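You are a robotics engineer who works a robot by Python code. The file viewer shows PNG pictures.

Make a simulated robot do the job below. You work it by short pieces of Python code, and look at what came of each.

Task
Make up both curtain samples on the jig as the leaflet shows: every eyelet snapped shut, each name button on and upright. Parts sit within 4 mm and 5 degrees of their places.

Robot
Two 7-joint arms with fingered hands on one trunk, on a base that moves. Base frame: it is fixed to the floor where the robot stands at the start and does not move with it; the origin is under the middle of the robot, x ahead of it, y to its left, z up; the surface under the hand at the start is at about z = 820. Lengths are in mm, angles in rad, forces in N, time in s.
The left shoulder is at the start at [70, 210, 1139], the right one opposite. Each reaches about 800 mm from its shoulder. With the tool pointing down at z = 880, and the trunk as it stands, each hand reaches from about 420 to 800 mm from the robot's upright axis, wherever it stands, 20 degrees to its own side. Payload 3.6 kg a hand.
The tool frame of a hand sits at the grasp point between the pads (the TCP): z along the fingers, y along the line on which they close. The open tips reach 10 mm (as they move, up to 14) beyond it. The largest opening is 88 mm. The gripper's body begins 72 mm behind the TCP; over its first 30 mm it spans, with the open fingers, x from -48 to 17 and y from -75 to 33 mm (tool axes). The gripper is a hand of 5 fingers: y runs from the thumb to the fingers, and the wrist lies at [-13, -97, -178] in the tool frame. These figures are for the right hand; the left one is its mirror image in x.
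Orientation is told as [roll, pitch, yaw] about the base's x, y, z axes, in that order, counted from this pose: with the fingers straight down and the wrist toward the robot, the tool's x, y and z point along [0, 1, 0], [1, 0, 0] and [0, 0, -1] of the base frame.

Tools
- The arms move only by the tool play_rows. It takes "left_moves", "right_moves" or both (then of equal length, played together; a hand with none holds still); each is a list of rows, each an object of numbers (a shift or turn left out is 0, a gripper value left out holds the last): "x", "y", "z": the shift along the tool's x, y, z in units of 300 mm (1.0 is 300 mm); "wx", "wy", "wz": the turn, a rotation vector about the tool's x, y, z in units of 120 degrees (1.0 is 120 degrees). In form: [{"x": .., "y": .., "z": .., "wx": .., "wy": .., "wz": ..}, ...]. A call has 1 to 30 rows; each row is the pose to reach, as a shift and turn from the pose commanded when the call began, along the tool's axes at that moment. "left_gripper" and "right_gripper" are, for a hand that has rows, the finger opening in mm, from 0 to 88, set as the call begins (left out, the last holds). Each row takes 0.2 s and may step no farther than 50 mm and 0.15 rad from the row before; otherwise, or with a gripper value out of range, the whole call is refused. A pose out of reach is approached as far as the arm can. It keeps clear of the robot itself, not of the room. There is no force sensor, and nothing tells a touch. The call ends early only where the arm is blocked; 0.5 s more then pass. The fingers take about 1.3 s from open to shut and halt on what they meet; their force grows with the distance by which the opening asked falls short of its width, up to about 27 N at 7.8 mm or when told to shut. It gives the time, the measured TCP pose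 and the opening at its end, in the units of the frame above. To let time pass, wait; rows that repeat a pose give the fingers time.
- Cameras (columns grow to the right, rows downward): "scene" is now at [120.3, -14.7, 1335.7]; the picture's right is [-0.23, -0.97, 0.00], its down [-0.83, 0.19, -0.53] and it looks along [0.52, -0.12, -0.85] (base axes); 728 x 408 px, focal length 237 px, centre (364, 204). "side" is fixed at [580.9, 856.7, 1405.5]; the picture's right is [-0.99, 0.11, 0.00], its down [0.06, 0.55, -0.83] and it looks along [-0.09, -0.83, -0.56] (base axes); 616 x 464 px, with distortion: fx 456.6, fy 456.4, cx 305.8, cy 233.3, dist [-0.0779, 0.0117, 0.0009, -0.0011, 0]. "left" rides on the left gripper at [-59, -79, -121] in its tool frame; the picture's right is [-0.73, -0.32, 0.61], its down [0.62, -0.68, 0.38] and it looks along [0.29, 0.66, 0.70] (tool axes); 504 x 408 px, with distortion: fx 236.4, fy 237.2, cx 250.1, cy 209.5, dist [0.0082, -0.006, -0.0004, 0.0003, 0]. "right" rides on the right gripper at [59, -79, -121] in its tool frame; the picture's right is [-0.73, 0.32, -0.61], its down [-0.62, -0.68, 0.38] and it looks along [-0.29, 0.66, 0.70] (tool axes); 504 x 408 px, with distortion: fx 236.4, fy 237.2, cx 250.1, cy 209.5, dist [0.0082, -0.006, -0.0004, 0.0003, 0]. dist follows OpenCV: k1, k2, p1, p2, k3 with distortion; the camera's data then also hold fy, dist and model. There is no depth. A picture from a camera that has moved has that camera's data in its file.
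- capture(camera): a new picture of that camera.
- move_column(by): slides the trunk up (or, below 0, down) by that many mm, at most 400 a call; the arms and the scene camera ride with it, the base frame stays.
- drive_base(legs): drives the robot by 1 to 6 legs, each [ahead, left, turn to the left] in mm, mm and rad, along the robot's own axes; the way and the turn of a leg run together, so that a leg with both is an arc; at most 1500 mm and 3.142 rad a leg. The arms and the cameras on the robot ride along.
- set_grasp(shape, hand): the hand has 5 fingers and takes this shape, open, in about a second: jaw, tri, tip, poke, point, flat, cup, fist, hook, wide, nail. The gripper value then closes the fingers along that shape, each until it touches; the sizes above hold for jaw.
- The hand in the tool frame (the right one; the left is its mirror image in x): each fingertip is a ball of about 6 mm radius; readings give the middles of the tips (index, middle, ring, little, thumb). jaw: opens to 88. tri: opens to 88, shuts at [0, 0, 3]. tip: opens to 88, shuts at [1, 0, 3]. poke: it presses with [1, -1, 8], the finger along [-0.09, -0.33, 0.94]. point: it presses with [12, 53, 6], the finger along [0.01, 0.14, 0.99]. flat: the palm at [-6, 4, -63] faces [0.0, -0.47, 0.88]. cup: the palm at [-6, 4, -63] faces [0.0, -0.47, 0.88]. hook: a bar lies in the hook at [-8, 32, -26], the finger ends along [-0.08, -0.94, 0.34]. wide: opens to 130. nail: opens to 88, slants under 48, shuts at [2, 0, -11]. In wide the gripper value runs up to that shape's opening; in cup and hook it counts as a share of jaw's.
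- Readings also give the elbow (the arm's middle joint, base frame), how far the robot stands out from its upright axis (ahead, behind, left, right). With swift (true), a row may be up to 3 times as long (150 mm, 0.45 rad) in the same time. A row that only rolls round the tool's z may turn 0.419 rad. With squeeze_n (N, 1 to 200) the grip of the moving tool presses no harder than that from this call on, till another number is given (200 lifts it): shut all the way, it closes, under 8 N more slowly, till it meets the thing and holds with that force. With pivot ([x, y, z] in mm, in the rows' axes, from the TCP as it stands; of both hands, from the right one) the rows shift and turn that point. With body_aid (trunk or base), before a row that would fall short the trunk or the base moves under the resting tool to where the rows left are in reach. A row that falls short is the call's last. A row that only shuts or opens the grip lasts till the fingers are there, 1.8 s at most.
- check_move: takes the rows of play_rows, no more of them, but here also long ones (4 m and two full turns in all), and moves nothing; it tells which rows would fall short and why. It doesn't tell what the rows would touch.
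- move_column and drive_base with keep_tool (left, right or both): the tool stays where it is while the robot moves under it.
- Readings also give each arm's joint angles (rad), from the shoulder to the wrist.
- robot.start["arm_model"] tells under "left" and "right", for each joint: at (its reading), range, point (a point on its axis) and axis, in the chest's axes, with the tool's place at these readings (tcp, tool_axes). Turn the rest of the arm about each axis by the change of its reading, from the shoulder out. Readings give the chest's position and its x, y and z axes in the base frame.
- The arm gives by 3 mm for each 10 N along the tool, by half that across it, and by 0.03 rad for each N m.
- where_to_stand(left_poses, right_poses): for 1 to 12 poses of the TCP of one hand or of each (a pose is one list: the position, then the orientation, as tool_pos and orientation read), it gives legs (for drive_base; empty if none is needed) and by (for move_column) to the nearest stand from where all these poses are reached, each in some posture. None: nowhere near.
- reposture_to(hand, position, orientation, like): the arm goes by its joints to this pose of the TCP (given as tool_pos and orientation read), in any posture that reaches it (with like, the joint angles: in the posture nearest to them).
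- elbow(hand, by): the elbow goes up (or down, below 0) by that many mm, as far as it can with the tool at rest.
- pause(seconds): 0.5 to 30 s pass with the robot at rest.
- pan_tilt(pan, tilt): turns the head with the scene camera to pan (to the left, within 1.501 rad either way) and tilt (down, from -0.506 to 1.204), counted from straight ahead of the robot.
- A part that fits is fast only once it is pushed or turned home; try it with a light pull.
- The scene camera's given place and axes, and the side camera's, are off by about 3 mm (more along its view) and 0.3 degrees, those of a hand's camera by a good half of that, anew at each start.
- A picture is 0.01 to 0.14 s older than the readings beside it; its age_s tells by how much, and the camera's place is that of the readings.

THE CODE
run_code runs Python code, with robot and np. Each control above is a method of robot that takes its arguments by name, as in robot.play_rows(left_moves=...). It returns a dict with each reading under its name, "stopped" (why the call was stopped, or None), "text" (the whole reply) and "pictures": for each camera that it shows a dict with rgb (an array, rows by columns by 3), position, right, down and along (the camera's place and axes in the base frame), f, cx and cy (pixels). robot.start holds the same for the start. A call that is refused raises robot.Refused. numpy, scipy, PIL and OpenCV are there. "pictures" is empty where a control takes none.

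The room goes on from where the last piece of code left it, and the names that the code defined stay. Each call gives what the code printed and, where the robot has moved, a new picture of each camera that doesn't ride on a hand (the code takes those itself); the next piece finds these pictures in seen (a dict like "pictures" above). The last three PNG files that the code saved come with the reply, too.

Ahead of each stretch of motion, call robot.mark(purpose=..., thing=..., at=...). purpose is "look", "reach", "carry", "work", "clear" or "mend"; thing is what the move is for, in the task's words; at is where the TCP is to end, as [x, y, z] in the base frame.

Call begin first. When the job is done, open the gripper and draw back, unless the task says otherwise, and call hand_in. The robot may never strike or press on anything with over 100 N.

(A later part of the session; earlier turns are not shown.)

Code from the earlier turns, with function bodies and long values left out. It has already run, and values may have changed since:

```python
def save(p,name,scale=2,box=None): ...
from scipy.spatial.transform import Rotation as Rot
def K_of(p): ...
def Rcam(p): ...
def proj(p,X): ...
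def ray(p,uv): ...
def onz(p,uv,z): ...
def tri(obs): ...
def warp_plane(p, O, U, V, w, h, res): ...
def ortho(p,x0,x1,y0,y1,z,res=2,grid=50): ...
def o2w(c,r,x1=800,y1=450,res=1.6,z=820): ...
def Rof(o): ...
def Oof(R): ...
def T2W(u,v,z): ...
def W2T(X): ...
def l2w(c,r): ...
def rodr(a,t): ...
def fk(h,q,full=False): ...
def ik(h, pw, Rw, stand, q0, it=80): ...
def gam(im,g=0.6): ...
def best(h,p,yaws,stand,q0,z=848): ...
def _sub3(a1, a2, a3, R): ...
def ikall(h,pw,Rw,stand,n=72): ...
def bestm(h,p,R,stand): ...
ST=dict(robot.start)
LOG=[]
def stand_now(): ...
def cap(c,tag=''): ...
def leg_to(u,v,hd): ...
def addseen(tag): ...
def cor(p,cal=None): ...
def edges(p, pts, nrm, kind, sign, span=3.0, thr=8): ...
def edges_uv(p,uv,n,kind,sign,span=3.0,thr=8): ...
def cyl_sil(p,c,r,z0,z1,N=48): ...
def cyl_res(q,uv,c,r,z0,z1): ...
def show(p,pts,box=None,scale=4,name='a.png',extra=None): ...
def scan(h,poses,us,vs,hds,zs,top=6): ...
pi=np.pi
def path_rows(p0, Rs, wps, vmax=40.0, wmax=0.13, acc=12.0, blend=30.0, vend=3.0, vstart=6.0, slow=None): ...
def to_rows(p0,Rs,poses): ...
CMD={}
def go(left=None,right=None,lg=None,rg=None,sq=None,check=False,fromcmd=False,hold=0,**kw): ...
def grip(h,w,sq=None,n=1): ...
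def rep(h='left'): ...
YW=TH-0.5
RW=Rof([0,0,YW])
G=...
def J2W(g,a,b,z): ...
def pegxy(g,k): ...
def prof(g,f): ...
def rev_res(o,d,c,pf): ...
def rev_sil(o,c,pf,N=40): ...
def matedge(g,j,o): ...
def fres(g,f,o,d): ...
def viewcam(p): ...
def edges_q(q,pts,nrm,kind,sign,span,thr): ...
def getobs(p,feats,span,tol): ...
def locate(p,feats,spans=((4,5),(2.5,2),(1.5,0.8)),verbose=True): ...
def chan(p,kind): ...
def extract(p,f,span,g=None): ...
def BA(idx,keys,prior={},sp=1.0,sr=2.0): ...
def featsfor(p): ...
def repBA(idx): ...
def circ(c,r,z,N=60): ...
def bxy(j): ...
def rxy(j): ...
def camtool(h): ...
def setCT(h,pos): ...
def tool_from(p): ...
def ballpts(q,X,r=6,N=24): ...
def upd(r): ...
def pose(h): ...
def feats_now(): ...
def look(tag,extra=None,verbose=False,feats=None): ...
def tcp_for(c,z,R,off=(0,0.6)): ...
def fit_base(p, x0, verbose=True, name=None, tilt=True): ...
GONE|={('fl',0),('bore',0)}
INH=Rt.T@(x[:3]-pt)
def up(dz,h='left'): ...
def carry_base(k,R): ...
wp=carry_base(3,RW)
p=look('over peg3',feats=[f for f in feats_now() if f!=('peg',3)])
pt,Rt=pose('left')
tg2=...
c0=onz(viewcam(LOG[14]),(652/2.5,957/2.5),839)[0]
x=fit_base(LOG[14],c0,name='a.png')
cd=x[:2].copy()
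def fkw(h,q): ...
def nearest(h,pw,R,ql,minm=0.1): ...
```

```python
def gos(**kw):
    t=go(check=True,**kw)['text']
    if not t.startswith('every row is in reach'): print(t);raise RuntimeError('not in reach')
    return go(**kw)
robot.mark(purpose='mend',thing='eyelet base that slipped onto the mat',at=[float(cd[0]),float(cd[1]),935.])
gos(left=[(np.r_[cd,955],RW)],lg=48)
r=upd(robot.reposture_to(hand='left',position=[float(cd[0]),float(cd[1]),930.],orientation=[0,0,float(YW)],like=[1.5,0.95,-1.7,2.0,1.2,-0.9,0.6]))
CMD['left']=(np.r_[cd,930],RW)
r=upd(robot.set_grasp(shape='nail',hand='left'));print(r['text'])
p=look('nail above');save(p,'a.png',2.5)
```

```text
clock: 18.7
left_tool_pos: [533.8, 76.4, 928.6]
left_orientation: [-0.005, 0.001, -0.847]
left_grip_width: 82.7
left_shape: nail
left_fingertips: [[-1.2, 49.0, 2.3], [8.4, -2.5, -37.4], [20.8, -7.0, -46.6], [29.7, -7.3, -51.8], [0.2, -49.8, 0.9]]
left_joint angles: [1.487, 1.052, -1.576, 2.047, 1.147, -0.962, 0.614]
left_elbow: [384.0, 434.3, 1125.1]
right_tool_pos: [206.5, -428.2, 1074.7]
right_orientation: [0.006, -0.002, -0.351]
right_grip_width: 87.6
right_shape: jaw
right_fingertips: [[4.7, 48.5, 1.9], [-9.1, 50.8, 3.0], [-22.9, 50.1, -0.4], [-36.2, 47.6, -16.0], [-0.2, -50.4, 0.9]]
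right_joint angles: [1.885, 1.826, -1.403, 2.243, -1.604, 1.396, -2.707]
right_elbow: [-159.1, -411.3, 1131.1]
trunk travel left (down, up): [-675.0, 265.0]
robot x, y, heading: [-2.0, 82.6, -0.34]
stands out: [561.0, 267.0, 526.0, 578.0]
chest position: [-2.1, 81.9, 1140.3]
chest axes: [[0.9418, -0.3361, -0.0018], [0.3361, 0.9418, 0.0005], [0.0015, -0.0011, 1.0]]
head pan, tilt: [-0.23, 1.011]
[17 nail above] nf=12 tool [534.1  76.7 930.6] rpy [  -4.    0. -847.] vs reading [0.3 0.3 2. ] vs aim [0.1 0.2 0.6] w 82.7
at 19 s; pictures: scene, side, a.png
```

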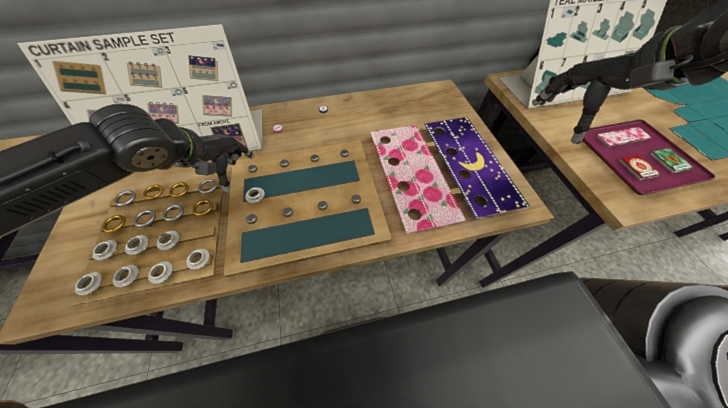

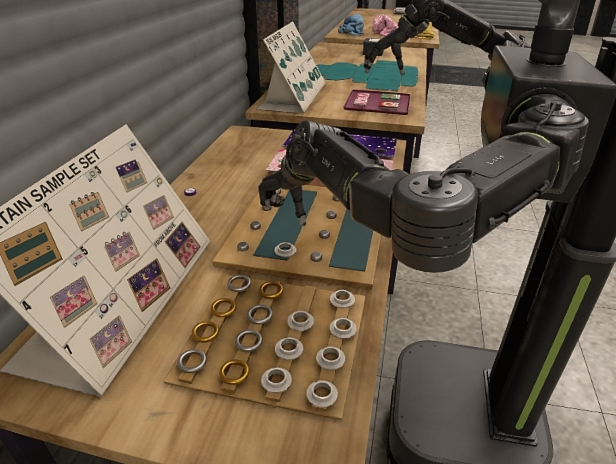

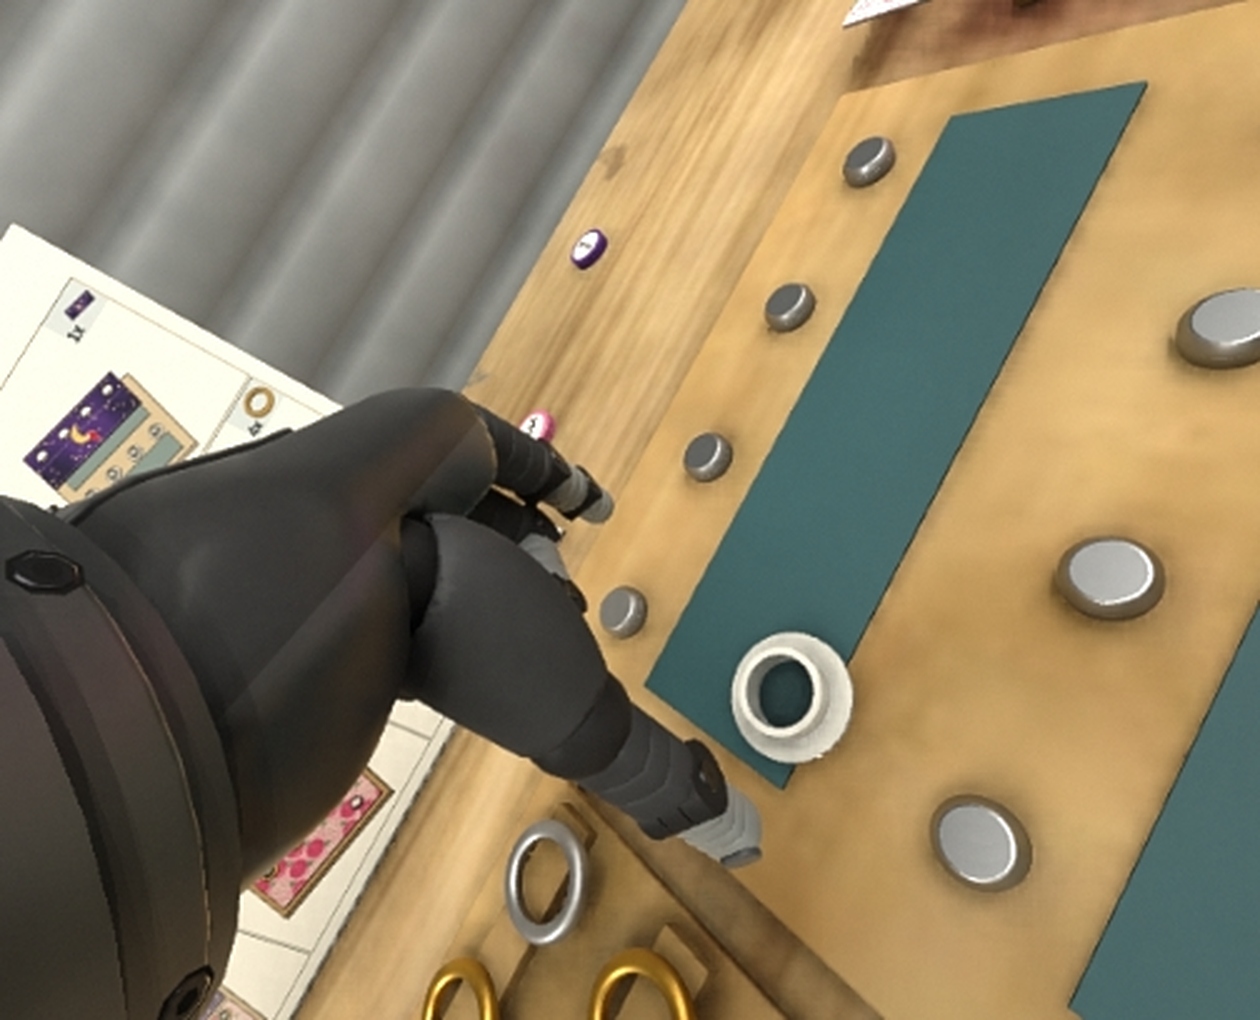

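```python
x=fit_base(p,[*cd,840]);cd=x[:2].copy()
gos(left=[(np.r_[cd,868],RW)],lg=42);rep()
p=look('nail near');x=fit_base(p,[*cd,840])
sd=cap('side');sd['fix']=LOG[1]['fix'];sc=cap('scene');locate(sc,[f for f in feats_now() if f[0]!='bore'])
def tipsW(h='left',ids=(0,4)):
    pt,Rt=pose(h);return pt+np.array(ST[h+'_fingertips'])[list(ids)]@Rt.T
def crop_at(p,X,half,scale,pts=None,name=None):
    q=viewcam(p);m=proj(q,X)[0];return show(p,pts,(m[0]-half,m[1]-half,m[0]+half,m[1]+half),scale,name)
TW=tipsW()
for pp,hf,s_,nm in ((p,75,8,'a.png'),(sd,35,16,'b.png'),(sc,30,16,'c.png')):
    crop_at(pp,TW.mean(0),hf,s_,np.vstack([ballpts(viewcam(pp),X) for X in TW]),nm)
```

```text
base at [534.   76.3 840.1] tilt deg [-0.3 -0.3] n [40, 64] rms 0.11
left t=20.2 pos [535.5  76.2 869.2] T [476.9 255.2 869.2] ori [0.002, 0.005, -0.854] w 42.6 tips [[-1.0, 27.0, -10.3], [8.9, -3.9, -38.9], [0.4, -29.9, -11.2]] err [ 1.5 -0.1  1.2]
[18 nail near] nf=9 tool [535.4  76.1 868.4] rpy [   4.    4. -856.] vs reading [-0.1 -0.1 -0.8] vs aim [ 1.4 -0.2  0.4] w 42.6
  base at [534.2  76.4 840. ] tilt deg [ 0.1 -0.6] n [32, 60] rms 0.17
scene  feats 22 dx [-0.1  0.4  0.1  0.2 -0.4 -0.3] rms px 0.13
at 20 s; pictures: scene, side, a.png, b.png, c.png
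```

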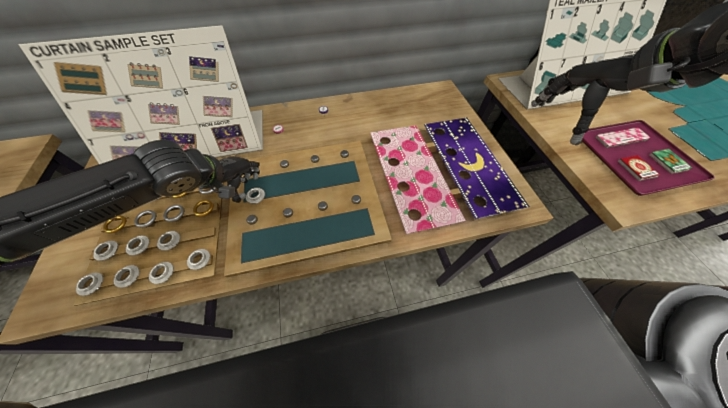

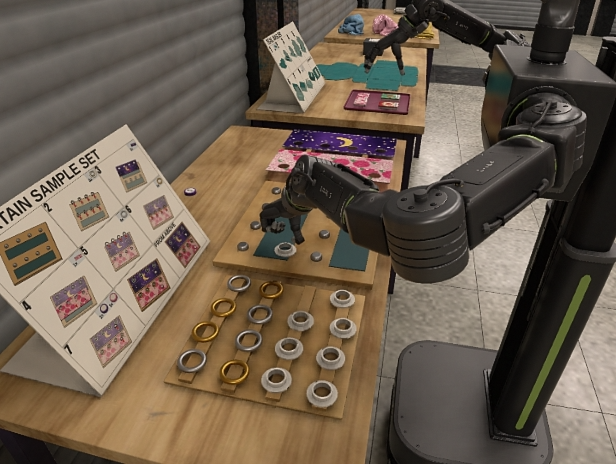

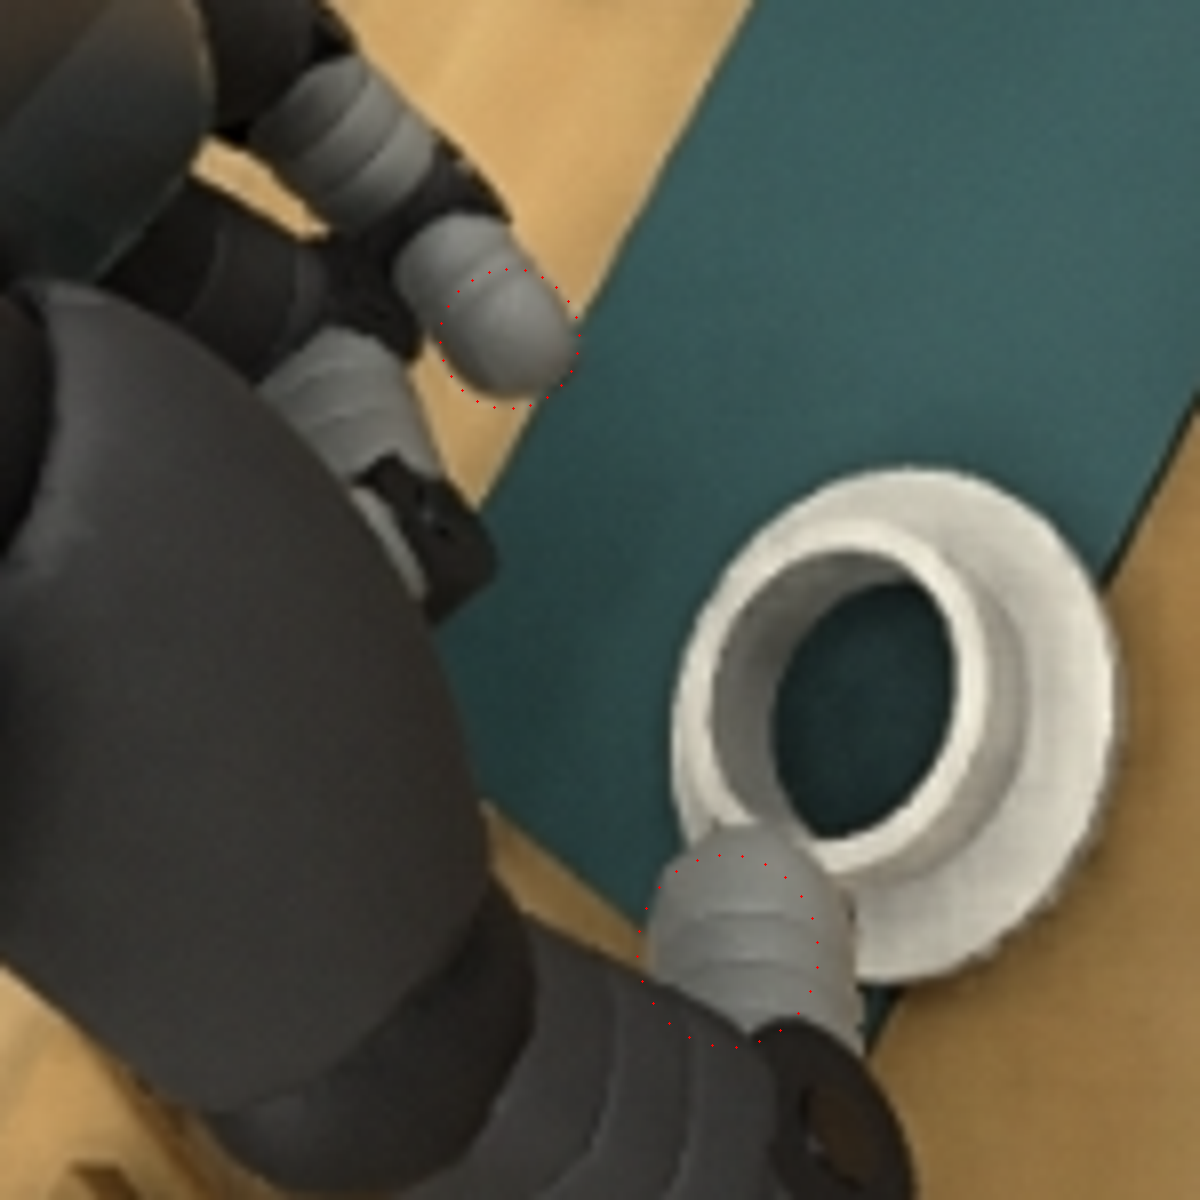

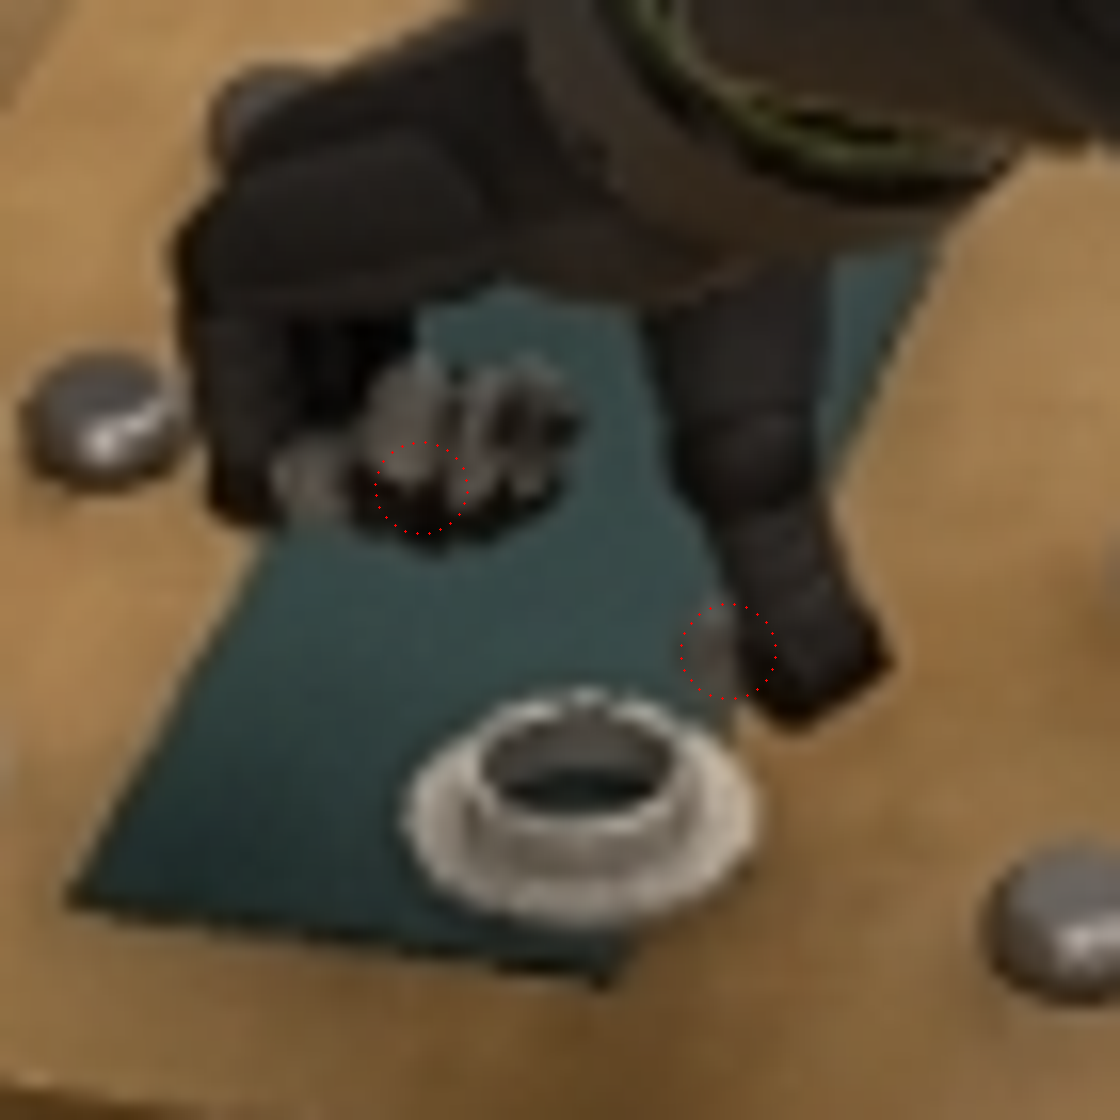

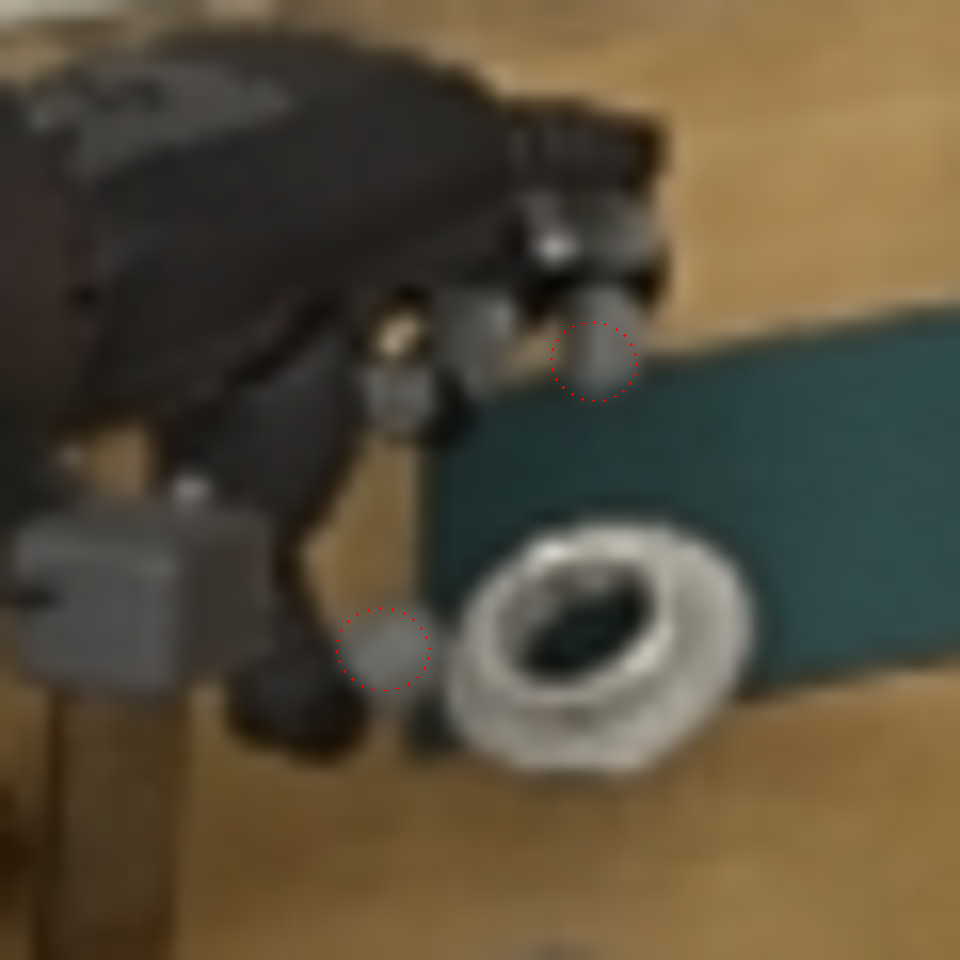

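```python
NOFF=(0,-0.9)
gos(left=[(tcp_for(cd,838,RW,NOFF),RW)],lg=49,vmax=20,acc=5,vend=2);rep()
p=look('nail low');x=fit_base(p,[*cd,840]);pt,Rt=pose('left');print(Rt.T@(x[:3]-pt))
sd=cap('side');sd['fix']=LOG[1]['fix'];sc=cap('scene');locate(sc,[f for f in feats_now() if f[0]!='bore'])
TW=tipsW()
for pp,hf,s_,nm in ((p,75,8,'a.png'),(sd,35,16,'b.png'),(sc,30,16,'c.png')):
    crop_at(pp,TW.mean(0),hf,s_,None,nm)
```

```text
left t=21.7 pos [531.5  75.2 837.1] T [473.5 252.8 837.1] ori [0.0, -0.005, -0.845] w 48.7 tips [[-1.4, 30.6, -11.2], [7.8, -3.2, -38.9], [-0.1, -30.7, -11.0]] err [-3.1 -0.4 -0.9]
[21 nail low] nf=7 tool [533.3  75.2 837.6] rpy [  -0.   -5. -847.] vs reading [1.8 0.  0.5] vs aim [-1.3 -0.4 -0.4] w 48.7
  base at [533.9  76.4 840.2] tilt deg [-0.1 -0.6] n [24, 56] rms 0.14
[ 1.2 -0.5 -2.6]
scene  feats 22 dx [-0.1  0.3  0.1  0.3 -0.3 -0.4] rms px 0.14
at 22 s; pictures: scene, side, a.png, b.png, c.png
```

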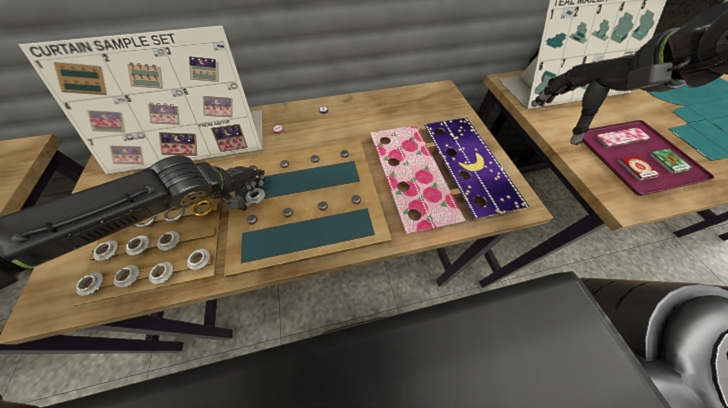

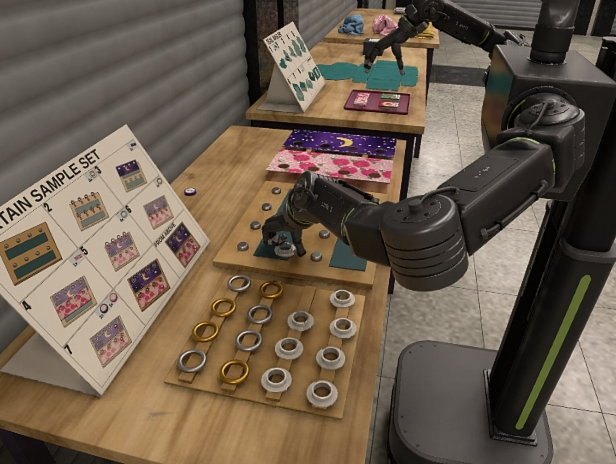

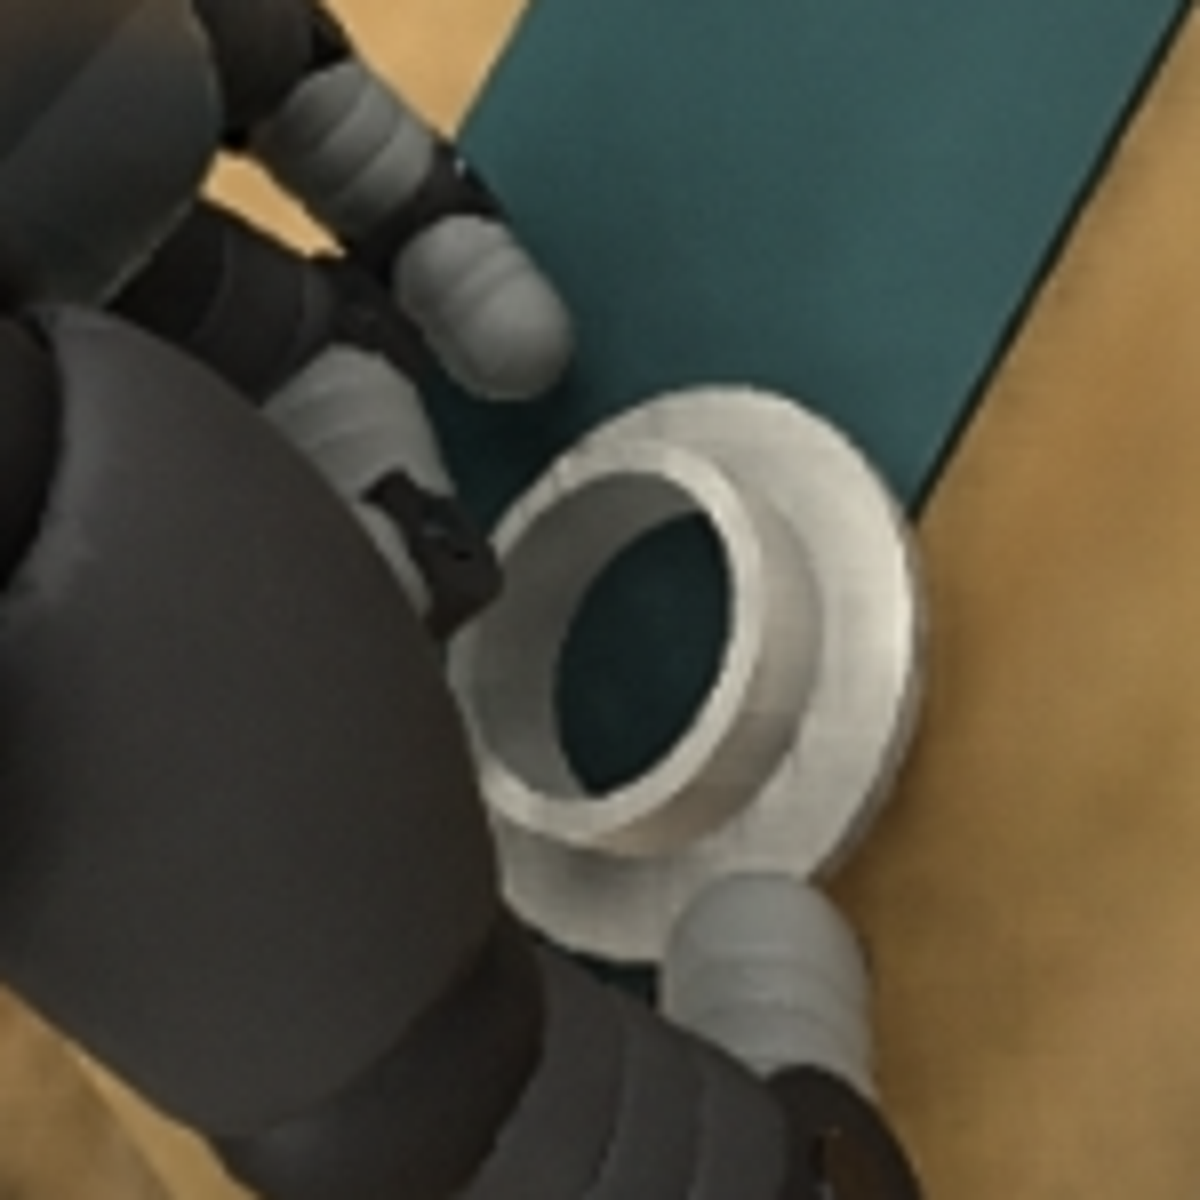

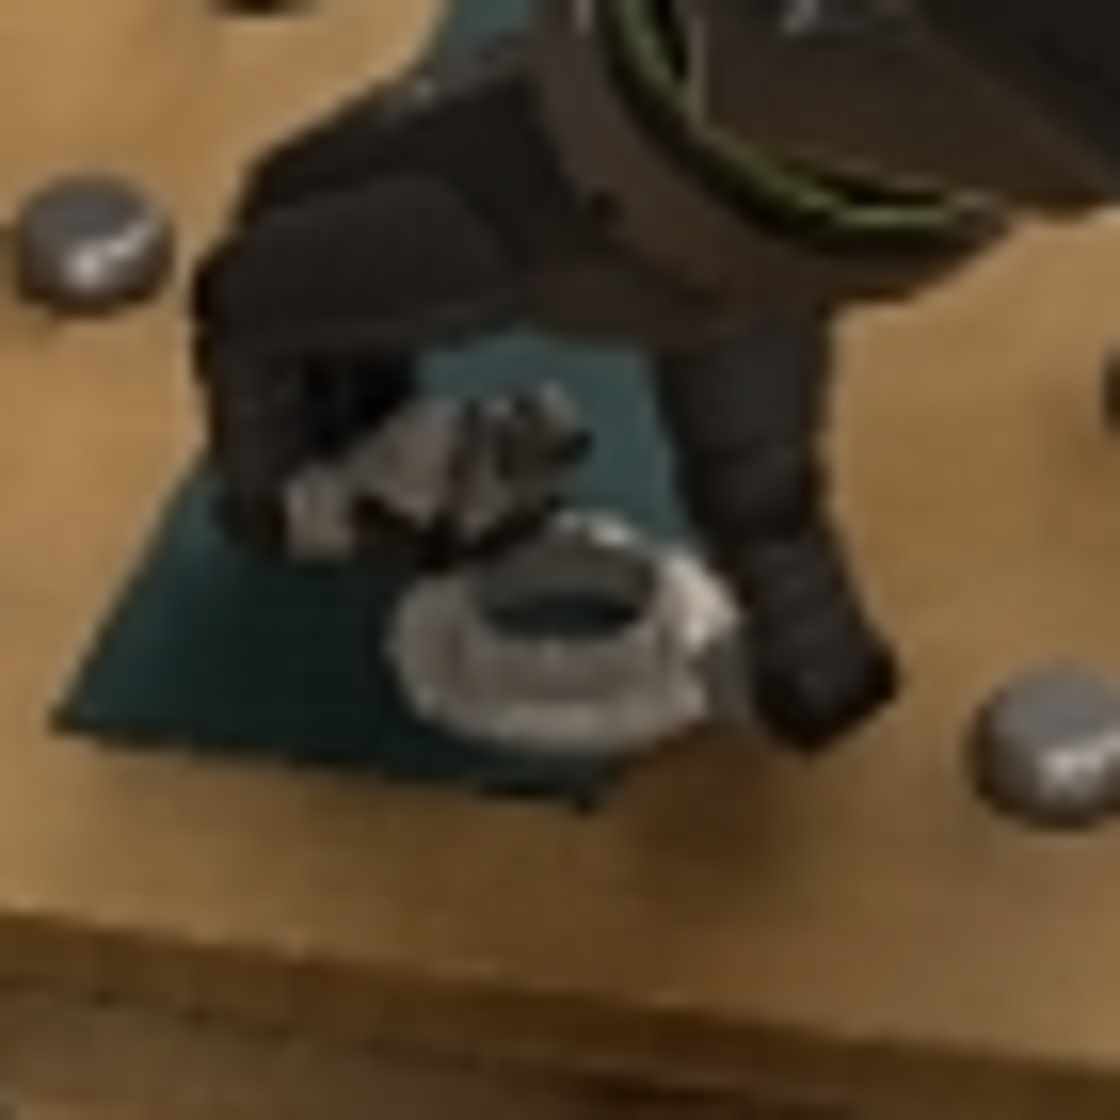

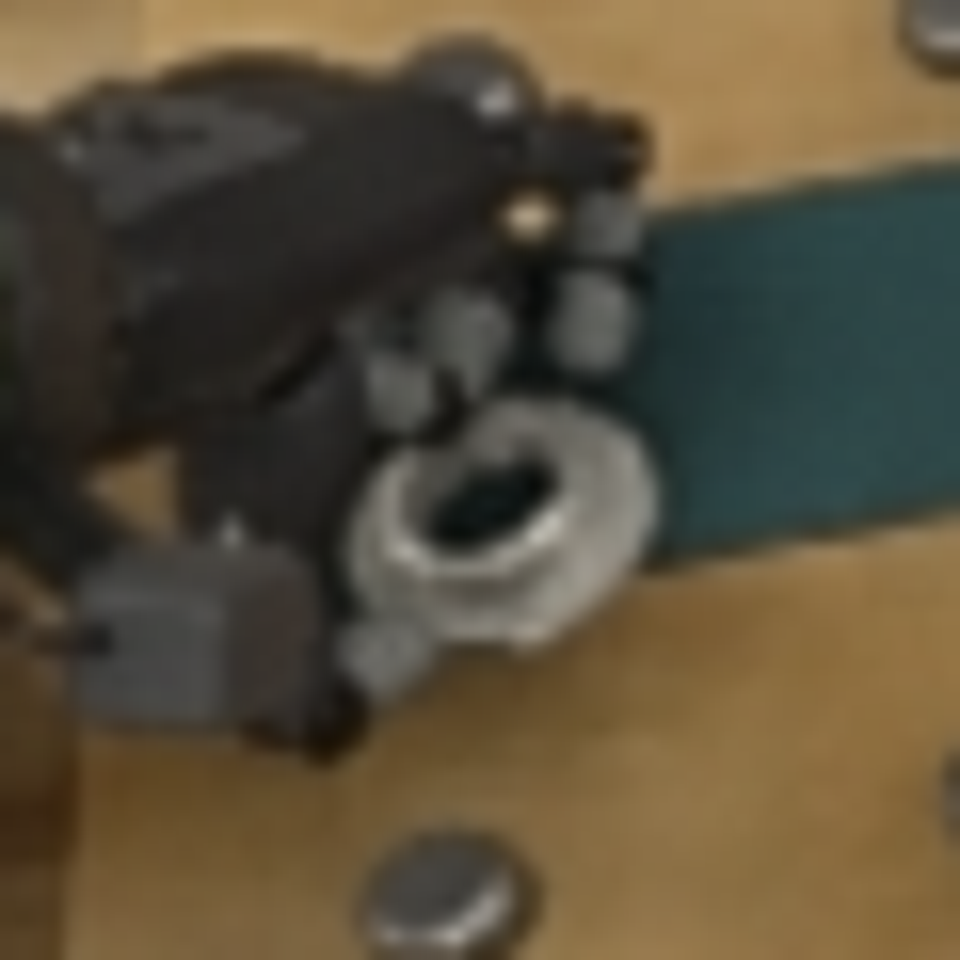

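```python
NOFF=(-0.4,-0.7)
def gentle(h,pt,R=None,n=3,g=None,sq=None):
    p0,Rs=pose(h);R=Rs if R is None else R;rv=Rot.from_matrix(R@Rs.T).as_rotvec()
    ts=np.sin(np.linspace(0,pi/2,n+1)[1:]);a={h+'_moves':to_rows(p0,Rs,[(p0+(np.array(pt)-p0)*t,Rot.from_rotvec(rv*t).as_matrix()@Rs) for t in ts])}
    if g is not None: a[h+'_gripper']=float(g)
    if sq is not None: a['squeeze_n']=sq
    r=upd(robot.play_rows(**a));CMD[h]=(np.array(pt,float),R);return r
gentle('left',tcp_for(cd,832.4,RW,NOFF));rep()
p=look('nail down');x=fit_base(p,[*cd,840]);pt,Rt=pose('left');print(Rt.T@(x[:3]-pt));crop_at(p,pt,75,6,None,'a.png')
grip('left',0,sq=5);rep()
p=look('nail shut');x=fit_base(p,[*cd,840]);pt,Rt=pose('left');print(Rt.T@(x[:3]-pt));crop_at(p,pt,75,6,None,'b.png')
```

```text
left t=22.7 pos [534.2  76.  833.3] T [475.8 254.5 833.3] ori [0.001, -0.005, -0.845] w 48.4 tips [[-1.4, 30.6, -11.2], [7.8, -3.2, -38.9], [-0.1, -30.7, -11.0]] err [-0.6 -0.1  0.9]
[24 nail down] nf=6 tool [534.8  76.4 833.8] rpy [   1.   -6. -848.] vs reading [0.6 0.4 0.5] vs aim [0.  0.4 1.4] w 48.4
  base at [533.9  76.4 840.1] tilt deg [-0.1 -0.5] n [22, 56] rms 0.16
[-0.7 -0.5 -6.3]
left t=24.2 pos [534.4  76.1 833.7] T [475.9 254.7 833.7] ori [0.001, -0.005, -0.845] w 40.4 tips [[-0.8, 25.7, -11.4], [8.1, -4.2, -45.8], [-0.8, -25.7, -12.1]] err [-0.4  0.   1.3]
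[25 nail shut] nf=6 tool [535.4  76.7 833.9] rpy [   1.   -5. -847.] vs reading [1.  0.6 0.2] vs aim [0.6 0.6 1.5] w 40.4
  base at [534.7  75.1 840.6] tilt deg [ 0.5 -0.4] n [22, 54] rms 0.13
[-1.5  0.8 -6.8]
at 24 s; pictures: scene, side, a.png, b.png
```

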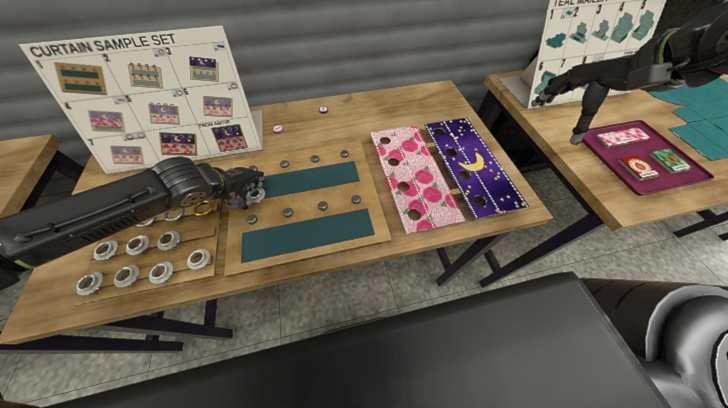

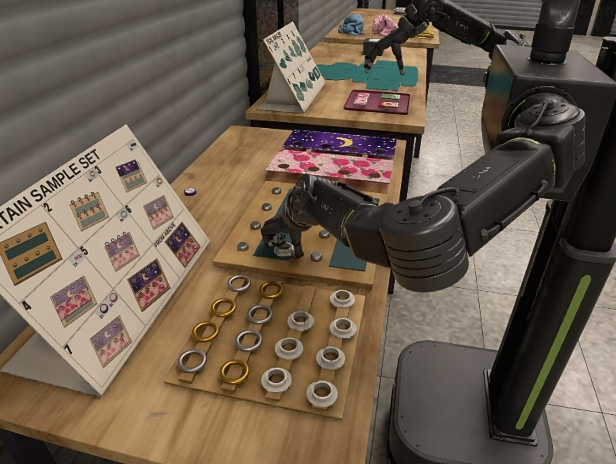

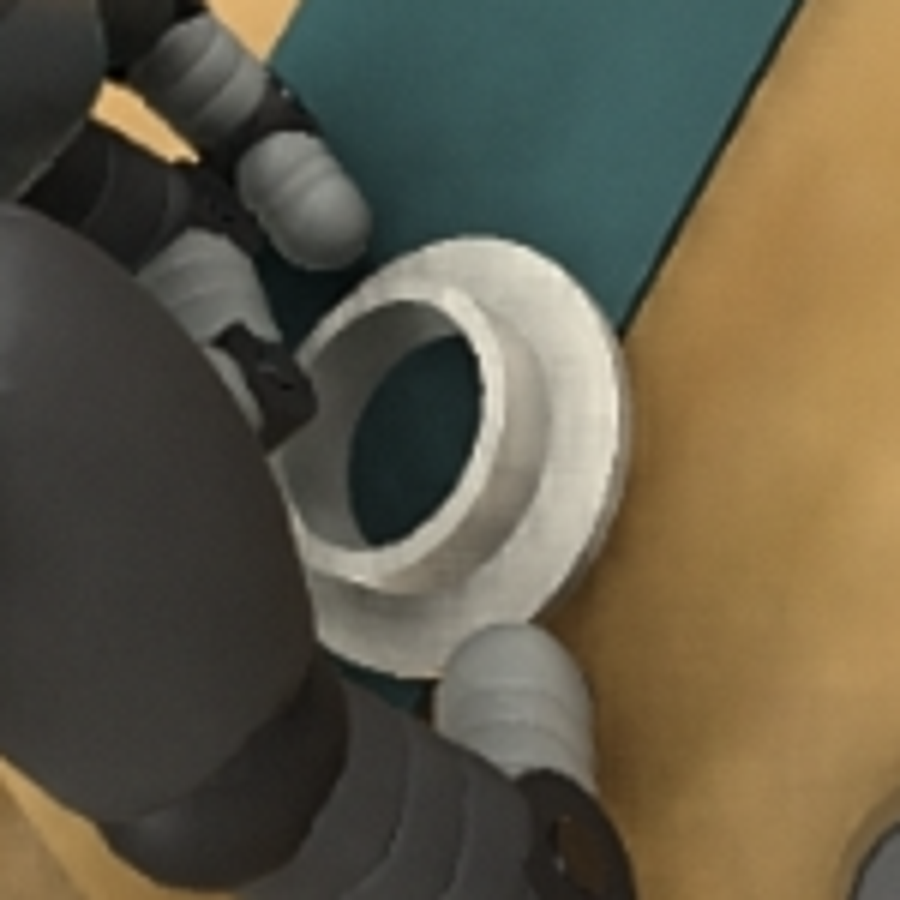

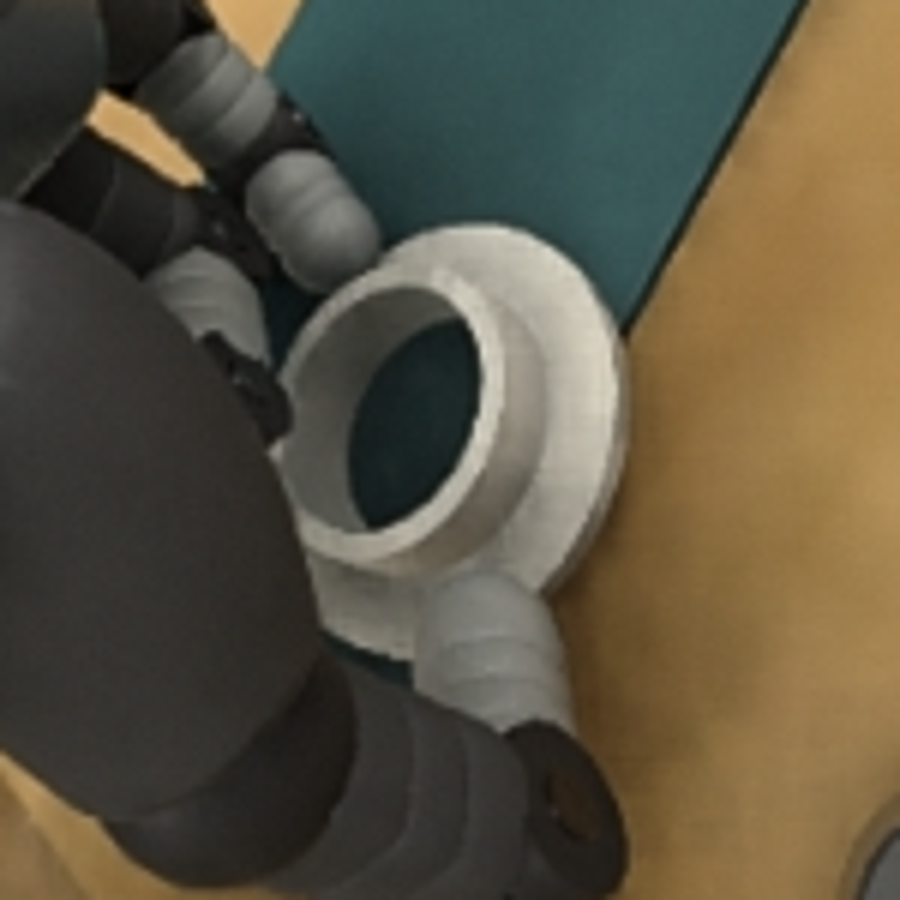

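```python
INH=Rt.T@(x[:3]-pt)
gos(left=[up(20)],vmax=8,acc=4,vstart=3,vend=4);rep()
p=look('nail lifted');pt,Rt=pose('left');x=fit_base(p,pt+Rt@INH,name='a.png');print(Rt.T@(x[:3]-pt))
```

```text
left t=25.5 pos [534.7  75.2 851.8] T [476.5 253.9 851.8] ori [0.001, -0.003, -0.845] w 39.8 tips [[-0.8, 25.7, -11.4], [7.9, -3.3, -47.0], [-0.5, -26.4, -10.3]] err [-0.7 -1.5 -2.1]
[26 nail lifted] nf=7 tool [535.2  76.6 852.6] rpy [   1.   -4. -847.] vs reading [0.5 1.4 0.8] vs aim [-0.2 -0.1 -1.2] w 39.8
  base at [534.4  74.8 858.8] tilt deg [-0.  -0.3] n [19, 52] rms 0.12
[-1.7  0.8 -6.2]
at 26 s; pictures: scene, side, a.png
```

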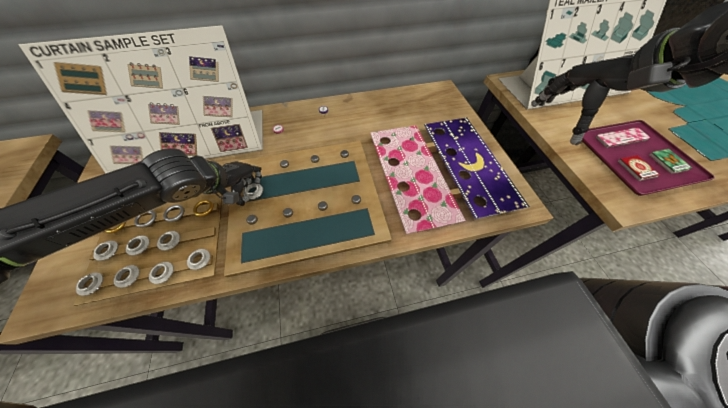

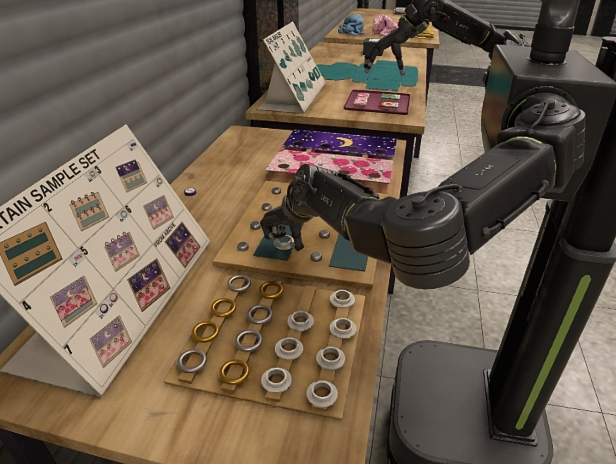

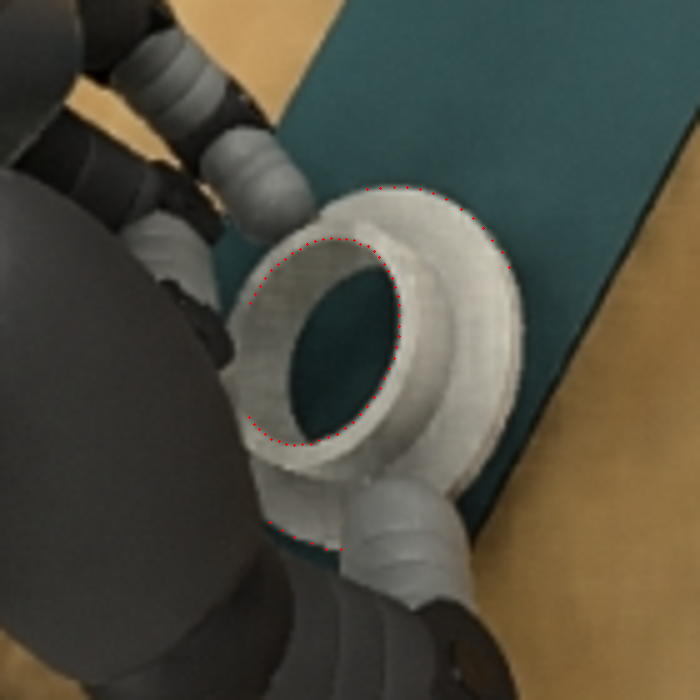

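```python
INH=Rt.T@(x[:3]-pt)
def seat_tcp(k,R,z=838.1): return np.r_[pegxy(G,k),z]-R@INH
tgt=seat_tcp(0,RW);robot.mark(purpose='carry',thing='eyelet base onto its peg',at=tgt.tolist())
gos(left=[(tgt+[0,0,24],RW),(tgt+[0,0,13],RW)],vmax=28,acc=8,blend=10);rep()
def inhand_base(p,name=None):
    pt,Rt=pose('left');x=fit_base(p,pt+Rt@INH,name=name);o=Rt.T@(x[:3]-pt);print('  in hand',o);return x,o
p=look('over peg0',feats=[f for f in feats_now() if f!=('peg',0)]);x,o=inhand_base(p,'a.png');print('off peg',x[:2]-pegxy(G,0))
show(p,np.vstack([o_[1] for o_ in p['ob']]),None,2.5,'b.png')
```

```text
left t=27.4 pos [622.8  53.7 845. ] T [566.7 263.9 845. ] ori [0.002, -0.002, -0.846] w 39.8 tips [[-0.8, 25.7, -11.4], [7.9, -3.3, -47.0], [-0.5, -26.4, -10.3]] err [-0.6 -0.4  0.1]
[27 over peg0] nf=4 tool [623.5  53.9 845.8] rpy [  -0.   -2. -847.] vs reading [0.7 0.2 0.8] vs aim [ 0.1 -0.2  0.9] w 39.8
  base at [622.8  52.1 851.8] tilt deg [ 0.  -0.3] n [19, 52] rms 0.13
  in hand [-1.7  0.9 -6. ]
off peg [ 0.1 -0.3]
at 27 s; pictures: scene, side, a.png, b.png
```

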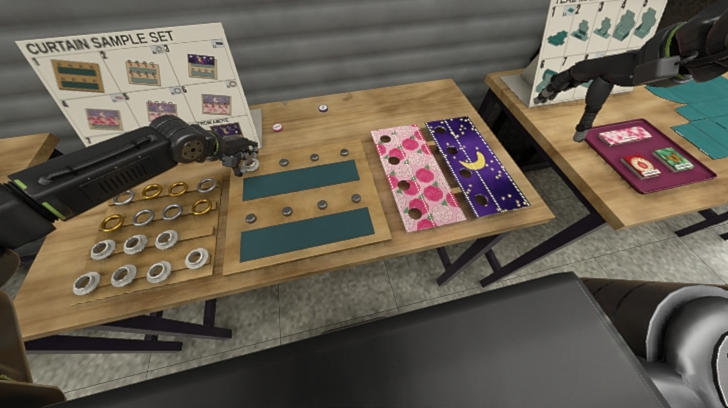

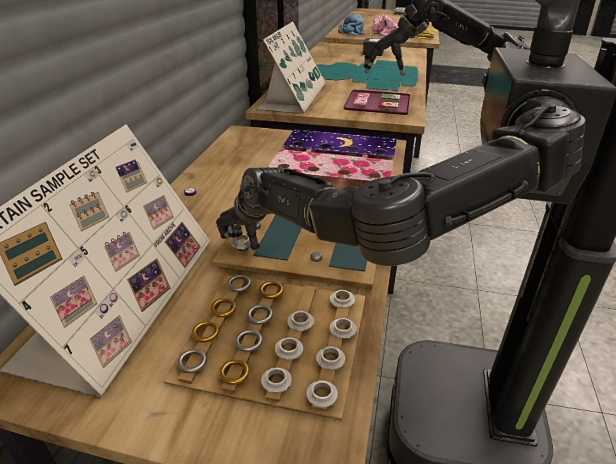

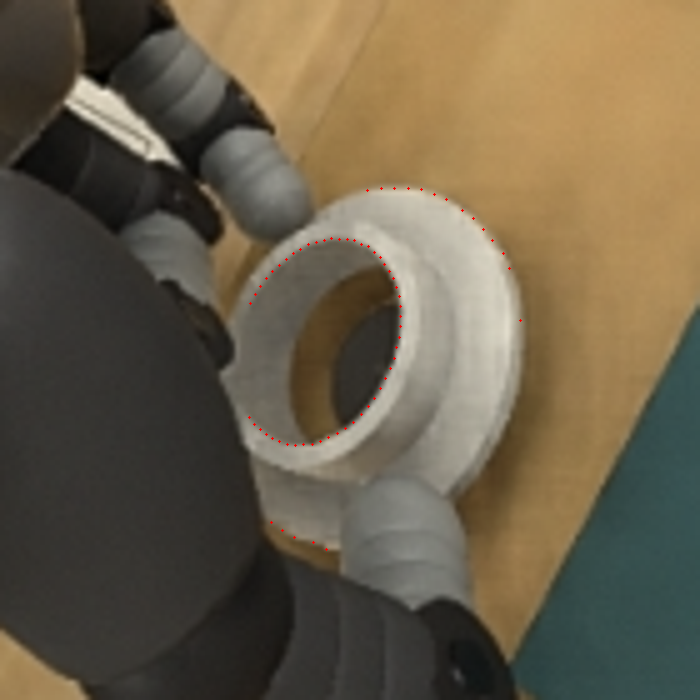

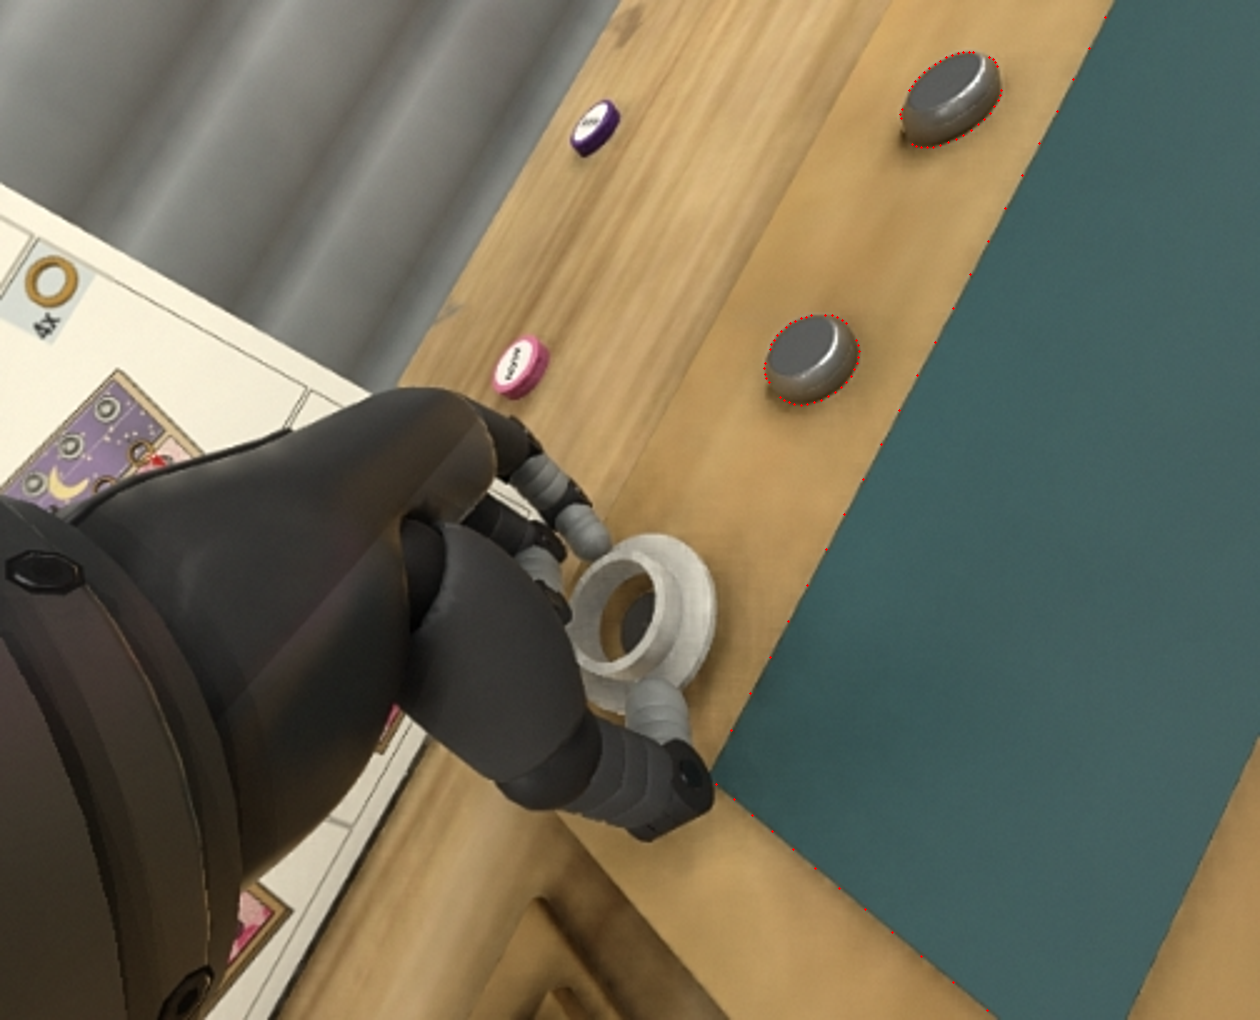

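```python
INH=o
pt,Rt=pose('left');gentle('left',seat_tcp(0,Rt,838.2),n=4)
p=look('seat0',feats=[f for f in feats_now() if f!=('peg',0)]);x,o=inhand_base(p,'a.png');print('off peg',x[:2]-pegxy(G,0))
if x[2]<840 and np.linalg.norm(x[:2]-pegxy(G,0))<1.6:
    GONE.add(('peg',0))
    robot.mark(purpose='clear',thing='eyelet base on its peg',at=pose('left')[0].tolist())
    grip('left',50);rep()
    p=look('seat0 open');x=fit_base(p,[*pegxy(G,0),838],name='b.png');print('off peg',x[:2]-pegxy(G,0))
```

```text
[28 seat0] nf=4 tool [623.8  54.1 832.1] rpy [   1.   -4. -846.] vs reading [-0.3  0.9  0.2] vs aim [ 0.5 -0.1 -0.1] w 39.9
  base at [622.9  52.2 837.7] tilt deg [-0.1 -0.9] n [22, 61] rms 0.15
  in hand [-1.9  0.8 -5.6]
off peg [ 0.2 -0.1]
left t=30.3 pos [623.4  51.7 833.1] T [567.9 262.3 833.1] ori [0.003, -0.002, -0.847] w 49.6 tips [[-0.2, 31.0, -9.9], [8.5, -2.6, -45.7], [-0.3, -29.8, -9.9]] err [ 0.1 -2.5  0.9]
[29 seat0 open] nf=4 tool [624.4  53.2 833.3] rpy [   2.   -3. -848.] vs reading [1.  1.5 0.2] vs aim [ 1.1 -1.   1.1] w 49.6
  base at [623.1  52.2 837.5] tilt deg [-0.2 -1.2] n [25, 64] rms 0.15
off peg [ 0.4 -0.2]
at 30 s; pictures: scene, side, a.png, b.png
```

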